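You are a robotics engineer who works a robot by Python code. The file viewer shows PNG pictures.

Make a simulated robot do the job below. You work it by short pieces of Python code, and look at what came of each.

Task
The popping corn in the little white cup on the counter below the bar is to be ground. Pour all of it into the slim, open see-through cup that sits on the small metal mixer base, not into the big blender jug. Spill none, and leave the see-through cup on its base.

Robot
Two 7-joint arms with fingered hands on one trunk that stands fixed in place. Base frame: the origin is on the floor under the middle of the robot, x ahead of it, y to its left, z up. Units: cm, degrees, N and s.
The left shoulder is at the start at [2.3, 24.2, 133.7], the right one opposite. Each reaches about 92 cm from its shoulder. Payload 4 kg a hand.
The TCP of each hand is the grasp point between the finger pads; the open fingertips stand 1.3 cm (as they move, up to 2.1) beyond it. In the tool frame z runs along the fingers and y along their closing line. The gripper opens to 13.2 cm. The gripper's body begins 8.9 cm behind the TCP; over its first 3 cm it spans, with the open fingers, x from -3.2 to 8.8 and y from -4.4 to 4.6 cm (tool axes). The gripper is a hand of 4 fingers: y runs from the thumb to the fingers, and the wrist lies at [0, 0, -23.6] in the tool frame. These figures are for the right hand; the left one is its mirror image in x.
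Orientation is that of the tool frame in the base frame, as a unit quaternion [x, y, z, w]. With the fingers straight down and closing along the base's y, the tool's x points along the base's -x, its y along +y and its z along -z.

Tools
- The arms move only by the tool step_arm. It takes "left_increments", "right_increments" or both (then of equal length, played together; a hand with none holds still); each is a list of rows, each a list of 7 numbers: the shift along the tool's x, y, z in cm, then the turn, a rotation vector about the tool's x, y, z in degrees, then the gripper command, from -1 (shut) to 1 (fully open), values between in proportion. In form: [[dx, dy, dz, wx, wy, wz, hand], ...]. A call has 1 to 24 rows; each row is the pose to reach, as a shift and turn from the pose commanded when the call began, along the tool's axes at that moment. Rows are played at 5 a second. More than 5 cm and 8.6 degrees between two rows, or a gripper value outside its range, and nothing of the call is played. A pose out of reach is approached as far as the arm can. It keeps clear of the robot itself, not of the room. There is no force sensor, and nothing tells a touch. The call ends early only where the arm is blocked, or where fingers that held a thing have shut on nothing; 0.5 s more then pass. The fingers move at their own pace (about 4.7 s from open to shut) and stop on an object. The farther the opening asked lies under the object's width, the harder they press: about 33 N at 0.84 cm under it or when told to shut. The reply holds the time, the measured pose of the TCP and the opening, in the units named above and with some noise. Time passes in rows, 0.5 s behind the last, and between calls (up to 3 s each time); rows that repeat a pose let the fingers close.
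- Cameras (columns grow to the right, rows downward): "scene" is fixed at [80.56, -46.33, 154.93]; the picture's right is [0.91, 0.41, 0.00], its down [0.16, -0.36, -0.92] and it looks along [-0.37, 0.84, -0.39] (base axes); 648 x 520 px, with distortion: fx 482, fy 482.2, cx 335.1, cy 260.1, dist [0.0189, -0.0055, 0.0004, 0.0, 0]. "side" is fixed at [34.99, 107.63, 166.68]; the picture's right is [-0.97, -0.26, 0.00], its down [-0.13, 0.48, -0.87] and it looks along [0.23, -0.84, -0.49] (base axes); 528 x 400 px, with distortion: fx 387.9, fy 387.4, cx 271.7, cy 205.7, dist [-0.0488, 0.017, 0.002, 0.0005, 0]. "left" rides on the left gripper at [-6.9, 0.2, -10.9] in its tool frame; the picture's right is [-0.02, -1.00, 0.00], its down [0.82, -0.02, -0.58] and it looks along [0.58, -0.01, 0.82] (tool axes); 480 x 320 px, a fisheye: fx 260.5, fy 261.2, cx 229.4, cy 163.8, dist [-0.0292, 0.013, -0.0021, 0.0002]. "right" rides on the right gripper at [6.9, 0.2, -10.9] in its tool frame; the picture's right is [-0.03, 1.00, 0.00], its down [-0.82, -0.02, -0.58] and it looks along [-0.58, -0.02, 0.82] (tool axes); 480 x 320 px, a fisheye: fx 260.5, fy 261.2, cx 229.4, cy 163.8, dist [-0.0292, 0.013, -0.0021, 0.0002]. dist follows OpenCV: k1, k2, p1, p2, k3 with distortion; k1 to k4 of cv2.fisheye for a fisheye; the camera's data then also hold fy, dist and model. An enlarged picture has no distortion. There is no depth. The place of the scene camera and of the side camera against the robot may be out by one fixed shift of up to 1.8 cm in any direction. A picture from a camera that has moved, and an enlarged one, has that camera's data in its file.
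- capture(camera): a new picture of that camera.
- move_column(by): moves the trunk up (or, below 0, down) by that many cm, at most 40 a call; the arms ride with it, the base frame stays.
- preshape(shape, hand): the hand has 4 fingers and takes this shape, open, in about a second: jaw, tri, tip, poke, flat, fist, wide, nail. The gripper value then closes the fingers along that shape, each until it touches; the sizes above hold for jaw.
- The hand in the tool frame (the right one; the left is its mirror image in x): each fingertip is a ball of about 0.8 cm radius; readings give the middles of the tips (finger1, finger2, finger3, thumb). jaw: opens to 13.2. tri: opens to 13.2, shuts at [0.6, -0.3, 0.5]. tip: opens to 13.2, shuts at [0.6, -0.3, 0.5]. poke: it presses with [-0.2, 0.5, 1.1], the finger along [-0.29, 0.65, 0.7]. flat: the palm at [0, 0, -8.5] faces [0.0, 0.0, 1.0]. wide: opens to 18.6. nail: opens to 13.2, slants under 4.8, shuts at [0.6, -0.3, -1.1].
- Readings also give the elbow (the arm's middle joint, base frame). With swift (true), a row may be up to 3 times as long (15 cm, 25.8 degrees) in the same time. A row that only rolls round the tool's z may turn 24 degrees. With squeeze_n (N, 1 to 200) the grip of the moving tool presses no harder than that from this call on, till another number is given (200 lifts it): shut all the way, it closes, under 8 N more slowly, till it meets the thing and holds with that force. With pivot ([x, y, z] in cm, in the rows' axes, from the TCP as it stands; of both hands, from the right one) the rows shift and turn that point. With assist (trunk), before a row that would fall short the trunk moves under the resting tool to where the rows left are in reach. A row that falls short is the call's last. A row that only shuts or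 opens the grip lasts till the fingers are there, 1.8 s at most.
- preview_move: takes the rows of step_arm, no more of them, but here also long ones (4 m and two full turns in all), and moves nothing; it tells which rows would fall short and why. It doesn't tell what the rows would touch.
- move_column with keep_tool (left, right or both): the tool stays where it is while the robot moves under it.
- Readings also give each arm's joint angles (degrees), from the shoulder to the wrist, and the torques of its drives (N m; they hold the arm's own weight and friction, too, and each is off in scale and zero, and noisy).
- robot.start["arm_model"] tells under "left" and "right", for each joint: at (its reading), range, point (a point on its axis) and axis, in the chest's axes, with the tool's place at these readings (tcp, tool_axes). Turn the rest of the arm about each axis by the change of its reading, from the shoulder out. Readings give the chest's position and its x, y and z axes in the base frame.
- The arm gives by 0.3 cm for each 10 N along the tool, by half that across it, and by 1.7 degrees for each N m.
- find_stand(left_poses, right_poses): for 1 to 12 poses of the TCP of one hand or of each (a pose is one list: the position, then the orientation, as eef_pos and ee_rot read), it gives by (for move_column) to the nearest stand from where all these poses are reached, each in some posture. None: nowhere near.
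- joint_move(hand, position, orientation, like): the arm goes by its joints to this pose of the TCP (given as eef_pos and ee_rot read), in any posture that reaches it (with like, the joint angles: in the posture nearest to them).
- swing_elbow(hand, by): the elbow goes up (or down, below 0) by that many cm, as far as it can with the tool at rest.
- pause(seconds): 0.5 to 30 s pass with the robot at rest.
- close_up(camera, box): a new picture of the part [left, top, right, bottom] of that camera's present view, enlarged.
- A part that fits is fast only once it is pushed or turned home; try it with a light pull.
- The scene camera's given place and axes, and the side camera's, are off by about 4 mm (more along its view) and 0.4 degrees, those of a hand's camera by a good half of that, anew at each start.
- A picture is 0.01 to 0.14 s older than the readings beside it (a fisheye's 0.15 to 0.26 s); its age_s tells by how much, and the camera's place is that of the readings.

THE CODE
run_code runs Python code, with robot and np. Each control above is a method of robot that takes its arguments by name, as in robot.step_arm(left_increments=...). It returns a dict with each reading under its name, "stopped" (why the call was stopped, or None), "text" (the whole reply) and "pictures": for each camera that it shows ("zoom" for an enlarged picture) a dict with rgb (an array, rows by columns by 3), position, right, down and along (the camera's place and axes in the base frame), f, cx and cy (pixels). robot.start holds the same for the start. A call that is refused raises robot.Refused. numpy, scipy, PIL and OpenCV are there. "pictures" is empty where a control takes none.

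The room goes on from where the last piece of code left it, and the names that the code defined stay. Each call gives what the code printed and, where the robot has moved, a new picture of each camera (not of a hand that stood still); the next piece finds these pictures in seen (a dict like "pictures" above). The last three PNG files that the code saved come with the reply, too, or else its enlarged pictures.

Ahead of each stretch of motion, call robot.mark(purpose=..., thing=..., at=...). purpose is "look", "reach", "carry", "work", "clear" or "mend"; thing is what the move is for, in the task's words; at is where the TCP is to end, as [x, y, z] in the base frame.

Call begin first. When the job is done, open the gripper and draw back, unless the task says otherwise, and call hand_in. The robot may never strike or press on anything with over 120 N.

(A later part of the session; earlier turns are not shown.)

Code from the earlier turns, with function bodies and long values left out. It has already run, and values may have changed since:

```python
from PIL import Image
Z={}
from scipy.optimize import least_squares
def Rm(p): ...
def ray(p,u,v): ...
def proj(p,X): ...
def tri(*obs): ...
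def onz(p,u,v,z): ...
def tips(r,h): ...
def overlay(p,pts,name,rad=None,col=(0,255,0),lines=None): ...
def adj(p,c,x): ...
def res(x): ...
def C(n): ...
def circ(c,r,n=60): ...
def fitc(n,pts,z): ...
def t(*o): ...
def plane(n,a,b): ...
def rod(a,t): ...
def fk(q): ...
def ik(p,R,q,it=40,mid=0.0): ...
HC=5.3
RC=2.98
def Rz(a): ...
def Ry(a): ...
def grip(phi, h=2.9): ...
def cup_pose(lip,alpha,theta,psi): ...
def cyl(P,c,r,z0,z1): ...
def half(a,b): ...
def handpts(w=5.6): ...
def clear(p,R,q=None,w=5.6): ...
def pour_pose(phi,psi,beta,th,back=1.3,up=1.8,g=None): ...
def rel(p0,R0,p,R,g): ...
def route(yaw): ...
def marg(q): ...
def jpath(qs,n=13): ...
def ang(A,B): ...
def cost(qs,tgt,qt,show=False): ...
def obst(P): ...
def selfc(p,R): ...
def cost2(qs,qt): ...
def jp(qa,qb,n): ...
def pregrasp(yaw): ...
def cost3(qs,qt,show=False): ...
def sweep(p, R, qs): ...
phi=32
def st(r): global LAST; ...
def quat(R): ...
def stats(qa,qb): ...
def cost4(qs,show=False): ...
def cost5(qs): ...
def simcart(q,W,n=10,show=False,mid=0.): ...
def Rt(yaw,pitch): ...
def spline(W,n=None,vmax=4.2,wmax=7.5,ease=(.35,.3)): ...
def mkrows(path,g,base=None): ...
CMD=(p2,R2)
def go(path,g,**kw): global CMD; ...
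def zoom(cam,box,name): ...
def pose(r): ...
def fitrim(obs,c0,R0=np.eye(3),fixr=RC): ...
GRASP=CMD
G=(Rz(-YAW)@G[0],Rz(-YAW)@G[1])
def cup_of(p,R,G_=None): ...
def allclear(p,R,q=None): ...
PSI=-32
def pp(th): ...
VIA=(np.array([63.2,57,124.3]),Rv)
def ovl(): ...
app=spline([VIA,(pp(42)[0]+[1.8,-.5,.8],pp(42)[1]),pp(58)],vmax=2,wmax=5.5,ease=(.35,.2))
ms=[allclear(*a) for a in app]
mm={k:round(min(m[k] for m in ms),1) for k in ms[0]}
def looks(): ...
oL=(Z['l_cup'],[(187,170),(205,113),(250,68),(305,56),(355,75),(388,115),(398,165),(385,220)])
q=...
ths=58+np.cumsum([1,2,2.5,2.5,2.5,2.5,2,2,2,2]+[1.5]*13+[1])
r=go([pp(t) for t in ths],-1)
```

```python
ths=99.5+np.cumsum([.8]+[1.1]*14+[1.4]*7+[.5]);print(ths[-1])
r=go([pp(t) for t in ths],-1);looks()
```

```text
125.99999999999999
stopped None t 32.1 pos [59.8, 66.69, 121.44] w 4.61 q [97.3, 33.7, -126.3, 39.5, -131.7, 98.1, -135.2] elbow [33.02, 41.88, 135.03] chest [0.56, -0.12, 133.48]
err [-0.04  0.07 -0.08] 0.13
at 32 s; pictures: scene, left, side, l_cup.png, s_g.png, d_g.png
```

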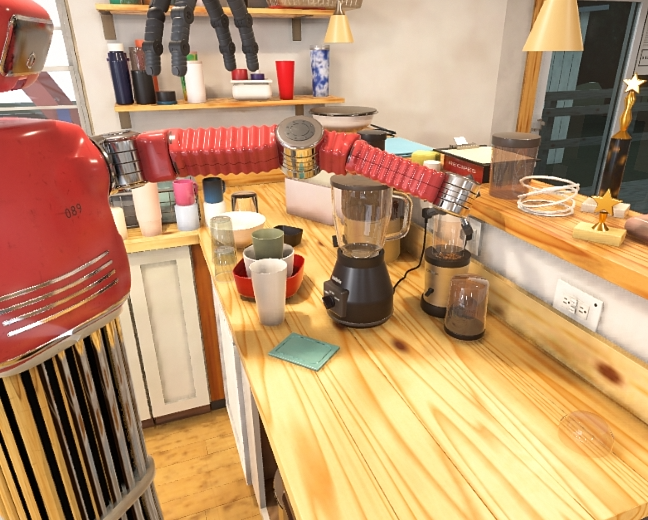

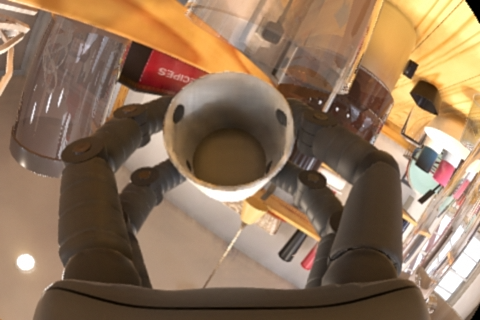

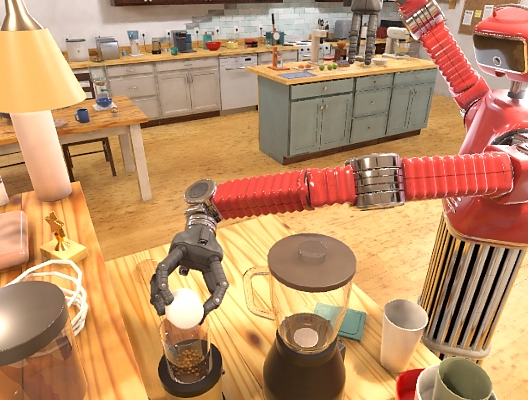

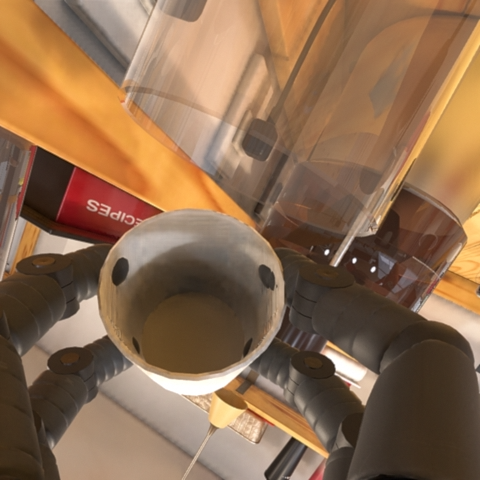

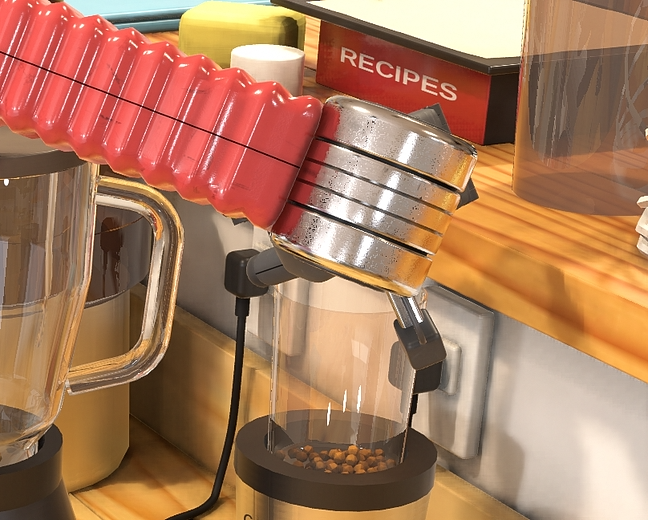

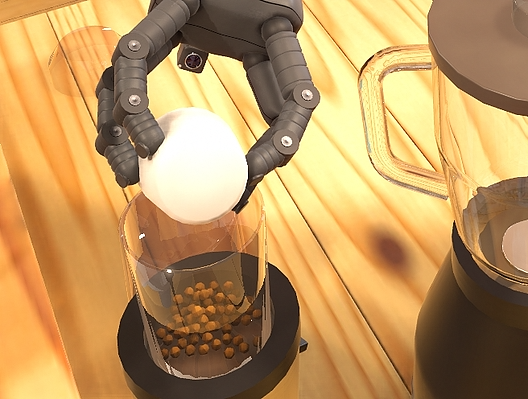

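```python
ABOVE=(GRASP[0]+[0,0,2.5],GRASP[1])
W=[CMD,(np.array([61.5,63.5,125.]),pour_pose(phi,PSI,100,98,g=G)[1]),(np.array([65,52,125.]),pour_pose(phi,-50,84,50,g=G)[1]),(np.array([67.5,30,115.]),pour_pose(phi,-70,55,10,g=G)[1]),ABOVE]
back=spline(W,vmax=4.6,wmax=8.3,ease=(.45,.3));print(len(back))
q=np.array(LAST['left_joint angles'])
for p,R in back:
    q,e=ik(p,R,q,mid=.01);m=allclear(p,R,q);k=sorted(m,key=m.get)[:3];print(p.round(1),q.round(),[(a,round(m[a],1)) for a in k])
print(robot.preview_move(left_increments=mkrows(back[:24],-1))['text'].split('\n')[0])
```

```text
25
[ 60.1  66.3 122.1] [  98.   34. -125.   39. -130.   98. -135.] [('handle', 1.9), ('recv', 2.0), ('cup_recv', 3.0)]
[ 60.5  65.6 123.3] [ 101.   35. -121.   40. -127.   98. -134.] [('handle', 2.1), ('recv', 3.1), ('cup_recv', 3.9)]
[ 60.9  64.7 124.4] [ 103.   35. -118.   39. -124.   98. -133.] [('handle', 2.8), ('recv', 4.0), ('cup_recv', 4.4)]
[ 61.4  63.7 125. ] [ 104.   36. -115.   39. -121.   97. -130.] [('handle', 3.6), ('recv', 4.6), ('cup_recv', 4.8)]
[ 61.9  62.5 125. ] [ 105.   36. -112.   39. -119.   97. -125.] [('handle', 4.2), ('recv', 5.0), ('cup_recv', 5.2)]
[ 62.4  61.3 125. ] [ 105.   36. -109.   39. -117.   97. -118.] [('handle', 4.7), ('cup_recv', 5.3), ('recv', 5.7)]
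[ 62.9  60.  125. ] [ 105.   36. -108.   40. -117.   98. -110.] [('cup_recv', 5.1), ('handle', 5.3), ('cup_handle', 5.7)]
[ 63.3  58.7 125. ] [ 105.   36. -107.   41. -116.   98. -101.] [('cup_recv', 5.1), ('cup_handle', 5.8), ('handle', 6.2)]
[ 63.7  57.3 125. ] [ 105.   36. -106.   43. -116.   99.  -91.] [('cup_recv', 5.6), ('cup_handle', 6.2), ('handle', 7.3)]
[ 64.1  55.8 125. ] [ 105.   36. -105.   46. -117.   99.  -81.] [('cup_recv', 6.4), ('cup_handle', 6.7), ('handle', 7.8)]
[ 64.5  54.1 125. ] [ 105.   37. -104.   50. -118.  100.  -70.] [('cup_handle', 7.3), ('cup_recv', 7.5), ('handle', 7.8)]
[ 65.   52.2 125. ] [ 105.   38. -103.   55. -119.  100.  -59.] [('cup_handle', 8.1), ('handle', 8.2), ('cup_recv', 8.9)]
[ 65.4  49.8 124.7] [ 105.   38. -102.   61. -120.  100.  -47.] [('handle', 9.2), ('cup_handle', 9.5), ('jug', 9.5)]
[ 65.9  46.5 123.6] [ 104.   38. -101.   68. -122.  100.  -35.] [('jug', 9.1), ('handle', 11.4), ('cup_handle', 11.8)]
[ 66.4  42.5 121.9] [ 102.   37. -101.   74. -126.   99.  -22.] [('jug', 8.7), ('cup_dark', 14.5), ('handle', 14.7)]
[ 66.8  38.5 119.9] [  99.   35. -102.   78. -129.   99.  -11.] [('jug', 8.2), ('cup_dark', 15.3), ('rhand', 16.3)]
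[ 67.2  34.6 117.8] [  97.   32. -102.   81. -133.   99.   -1.] [('jug', 7.9), ('rhand', 16.0), ('cup_dark', 17.0)]
[ 67.5  30.7 115.5] [  94.   29. -103.   82. -137.   99.    7.] [('jug', 7.9), ('rhand', 16.5), ('cup_dark', 19.4)]
[ 67.6  27.1 112.9] [  91.   25. -104.   83. -140.   98.   13.] [('jug', 8.4), ('rhand', 17.5), ('cup_counter', 17.8)]
[ 67.8  23.6 110.1] [  89.   22. -105.   83. -144.   96.   17.] [('jug', 9.2), ('cup_counter', 15.0), ('counter', 15.6)]
[ 67.9  20.4 107. ] [  86.   19. -106.   82. -146.   93.   20.] [('jug', 10.3), ('cup_counter', 12.0), ('counter', 12.6)]
[ 68.   17.3 103.7] [  83.   16. -108.   80. -149.   89.   22.] [('cup_counter', 8.7), ('counter', 9.3), ('jug', 11.8)]
[ 68.1  14.8 100.5] [  80.   14. -109.   77. -152.   86.   23.] [('cup_counter', 5.7), ('counter', 6.2), ('jug', 13.4)]
[68.1 13.2 98.4] [  78.   12. -110.   75. -154.   83.   25.] [('cup_counter', 3.5), ('counter', 4.1), ('jug', 14.6)]
[68.1 12.4 97.3] [  77.   11. -111.   73. -155.   82.   25.] [('cup_counter', 2.5), ('counter', 3.1), ('jug', 15.2)]
every row is in reach
at 32 s; pictures: scene, side
```

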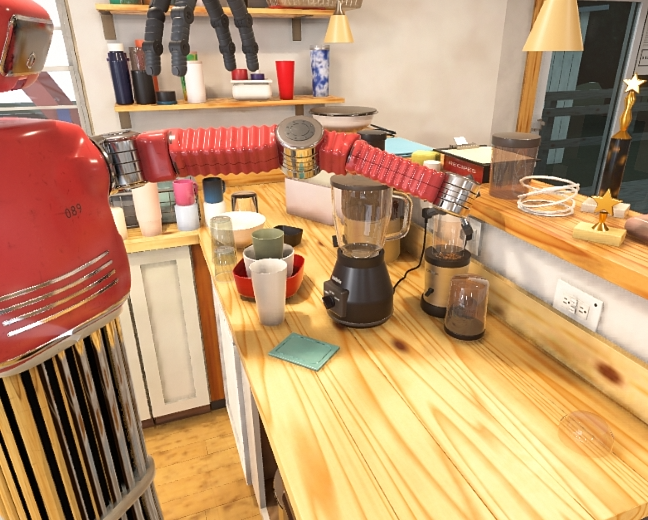

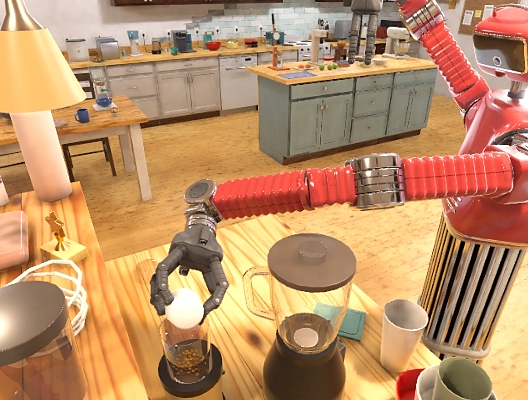

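```python
robot.mark(purpose='carry',thing='empty little white cup',at=GRASP[0].round(1).tolist())
r=go(back[:24],-1)
zoom('left',[130,70,330,250],'l_cup');zoom('scene',[365,385,465,485],'s_g');zoom('side',[130,290,250,400],'d_g')
cp,cR=cup_of(*pose(LAST));L=[cp+circ([0,0,HC],RC)@cR.T,cp+circ([0,0,0],2.57)@cR.T];overlay(C('s_g'),None,'s_g',lines=L)
```

```text
stopped None t 37.4 pos [68.06, 13.13, 98.5] w 4.61 q [80.8, 11.0, -113.8, 75.2, -151.1, 82.3, 26.9] elbow [36.9, 28.34, 126.25] chest [0.56, -0.11, 133.45]
err [-0.04 -0.05  0.11] 0.15
at 37 s; pictures: scene, left, side, l_cup.png, d_g.png, s_g.png
```

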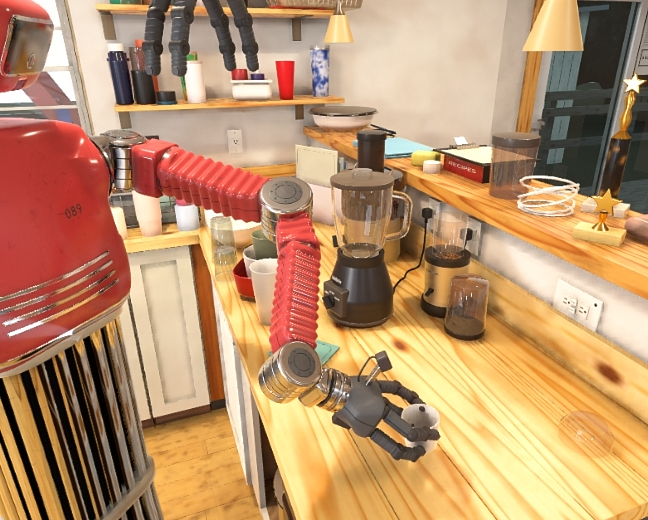

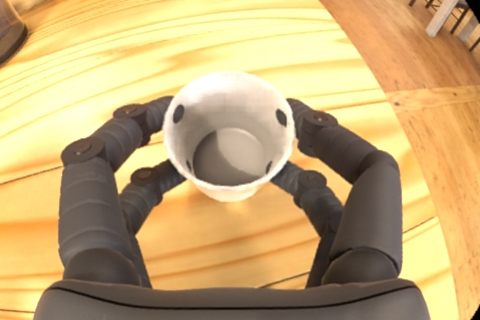

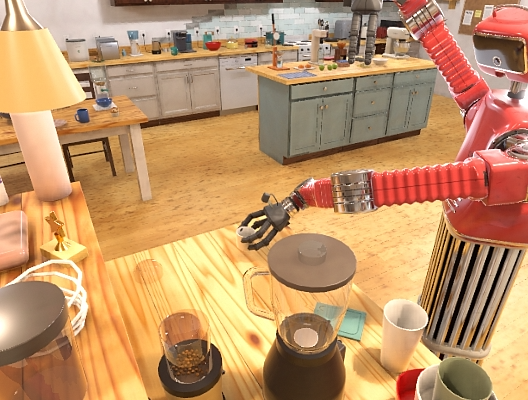

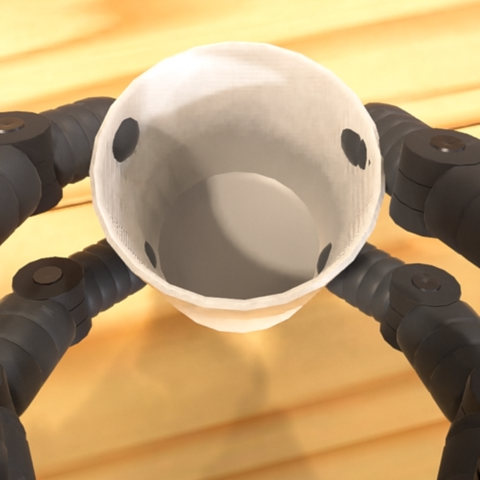

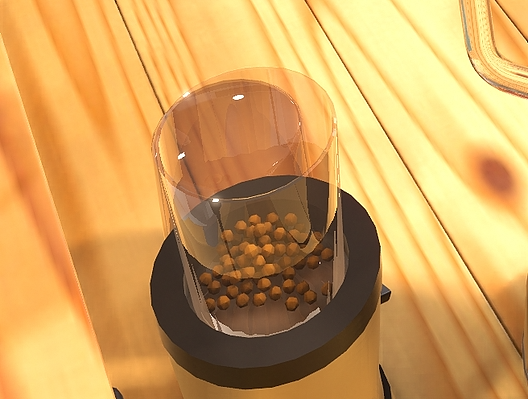

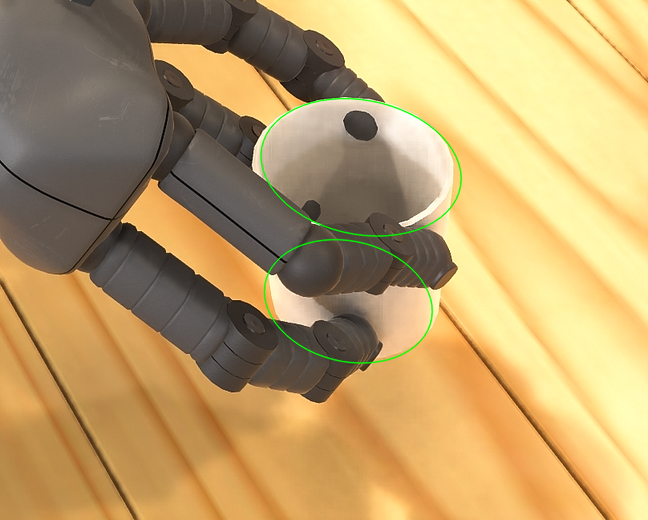

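```python
RP=Rt(30,36);PLACE=(GRASP[0]+[0.03,0.03,0.0],RP)
r=go(spline([CMD,PLACE],vmax=1.2,ease=(.6,.2)),-1)
robot.mark(purpose='clear',thing='little white cup',at=(PLACE[0]-9*RP[:,2]+[0,0,8]).round(1).tolist())
r=go([PLACE],.4)
zoom('scene',[365,395,465,495],'s_g')
```

```text
stopped None t 38.9 pos [68.19, 12.4, 94.91] w 4.61 q [77.8, 9.9, -113.4, 71.0, -150.3, 77.5, 25.8] elbow [36.4, 27.51, 124.61] chest [0.57, -0.13, 133.45]
err [ 0.06 -0.02  0.12] 0.2
stopped None t 41.1 pos [68.18, 12.41, 94.92] w 9.11 q [77.8, 9.9, -113.4, 71.0, -150.3, 77.5, 25.8] elbow [36.4, 27.51, 124.61] chest [0.56, -0.13, 133.45]
err [ 0.05 -0.01  0.13] 0.2
at 41 s; pictures: scene, left, side, s_g.png
```

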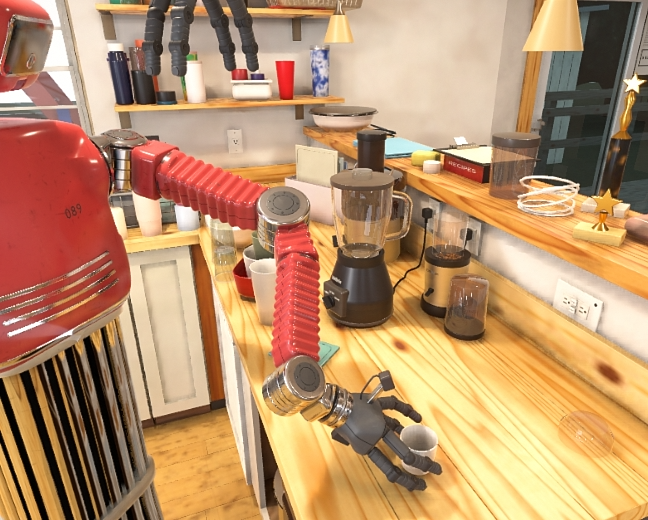

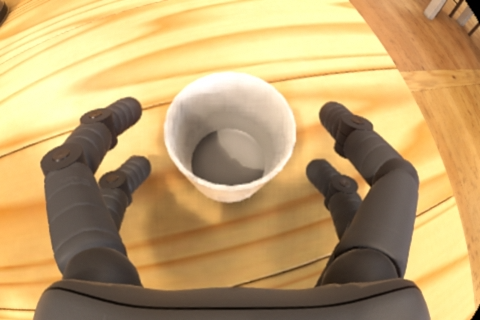

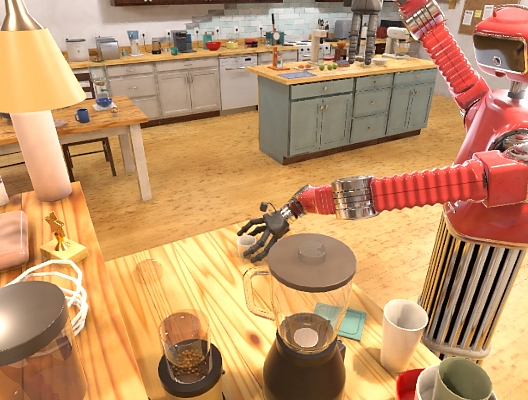

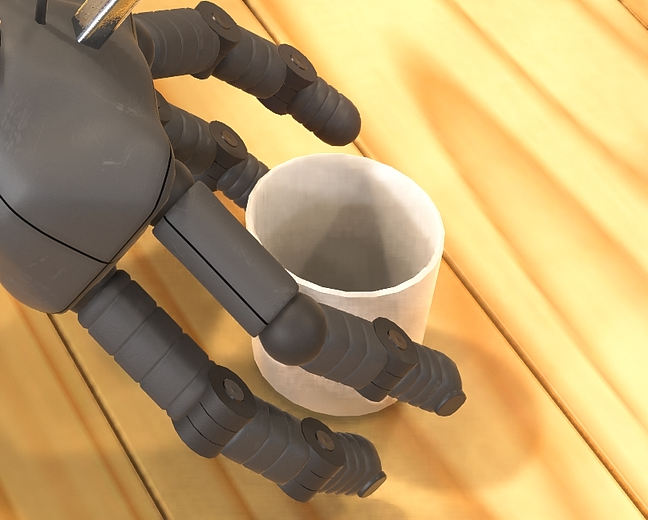

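```python
END=(PLACE[0]-9*RP[:,2]+[0,0,11],RP)
robot.mark(purpose='clear',thing='little white cup',at=END[0].round(1).tolist())
path=spline([CMD,END],vmax=3,ease=(.3,.3))
r=go(path,np.minimum(1,np.linspace(.5,1.1,len(path))))
zoom('scene',[390,195,520,350],'s_mix_e');zoom('scene',[330,100,648,440],'s_wide_e');zoom('side',[0,170,300,400],'d_wide_e')
for a in ['s_mix','s_wide','d_wide']:
    Image.fromarray(np.hstack([Z[a]['rgb'],Z[a+'_e']['rgb']])).save('cmp_'+a+'.png')
```

```text
stopped None t 43.3 pos [61.75, 8.75, 111.01] w 13.21 q [91.8, 14.1, -105.0, 95.6, -139.9, 97.7, 24.6] elbow [37.07, 29.97, 133.25] chest [0.56, -0.13, 133.45]
err [-0.07 -0.03 -0.07] 0.2
at 43 s; pictures: scene, left, side, cmp_s_mix.png, cmp_s_wide.png, cmp_d_wide.png
```

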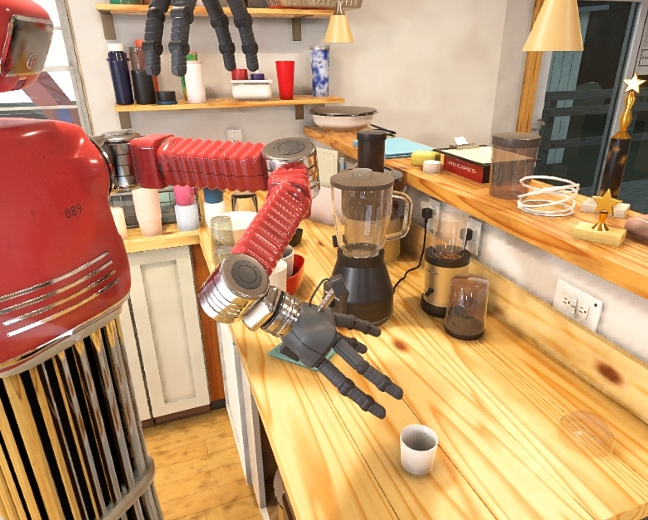

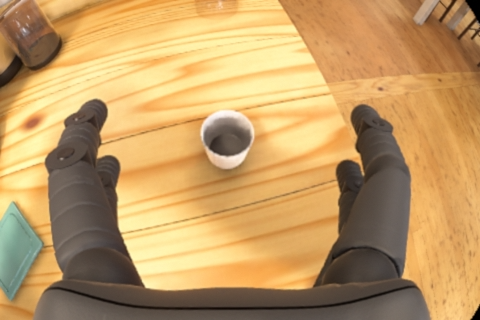

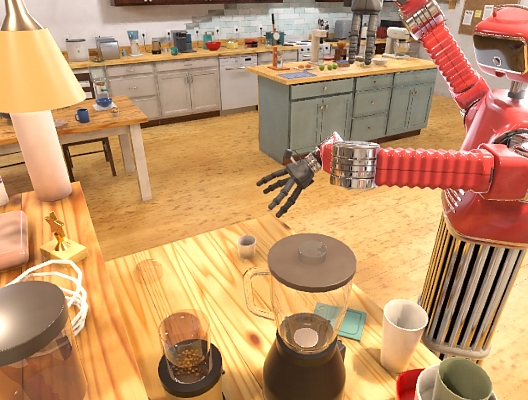

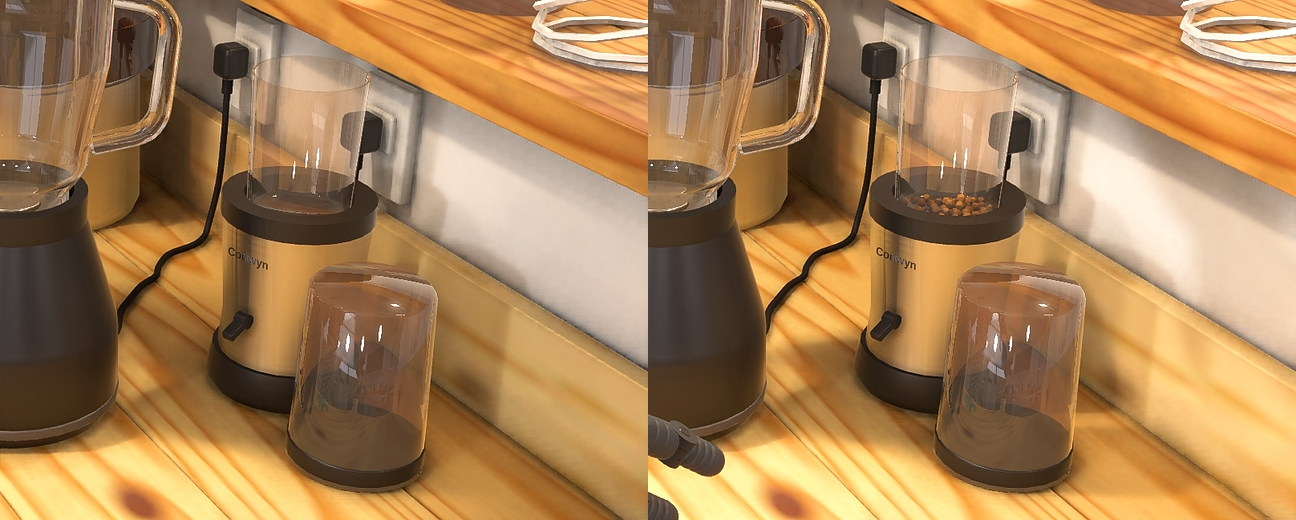

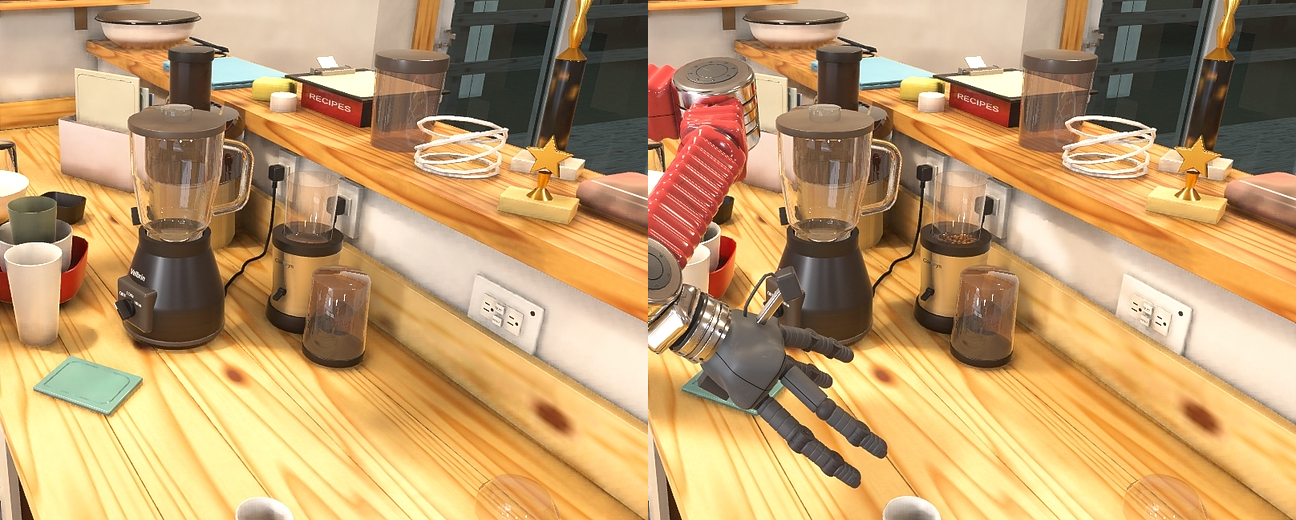

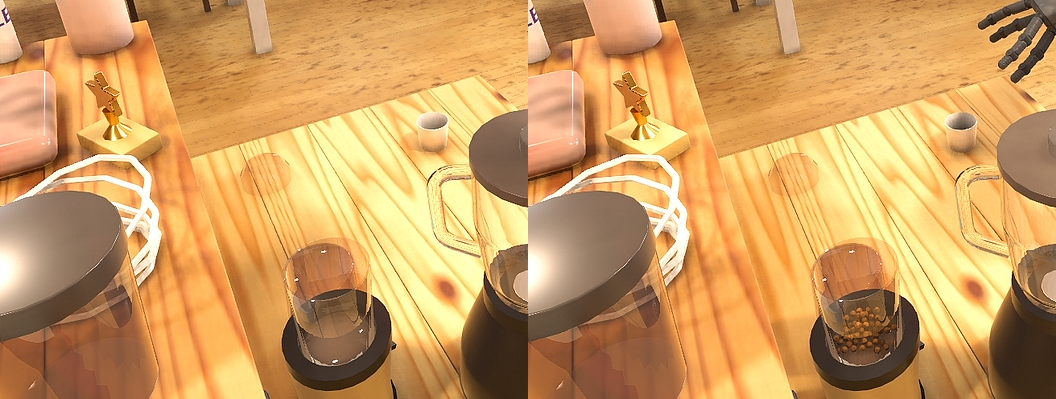

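Request:
hand_in()

```text
Handed in.
```

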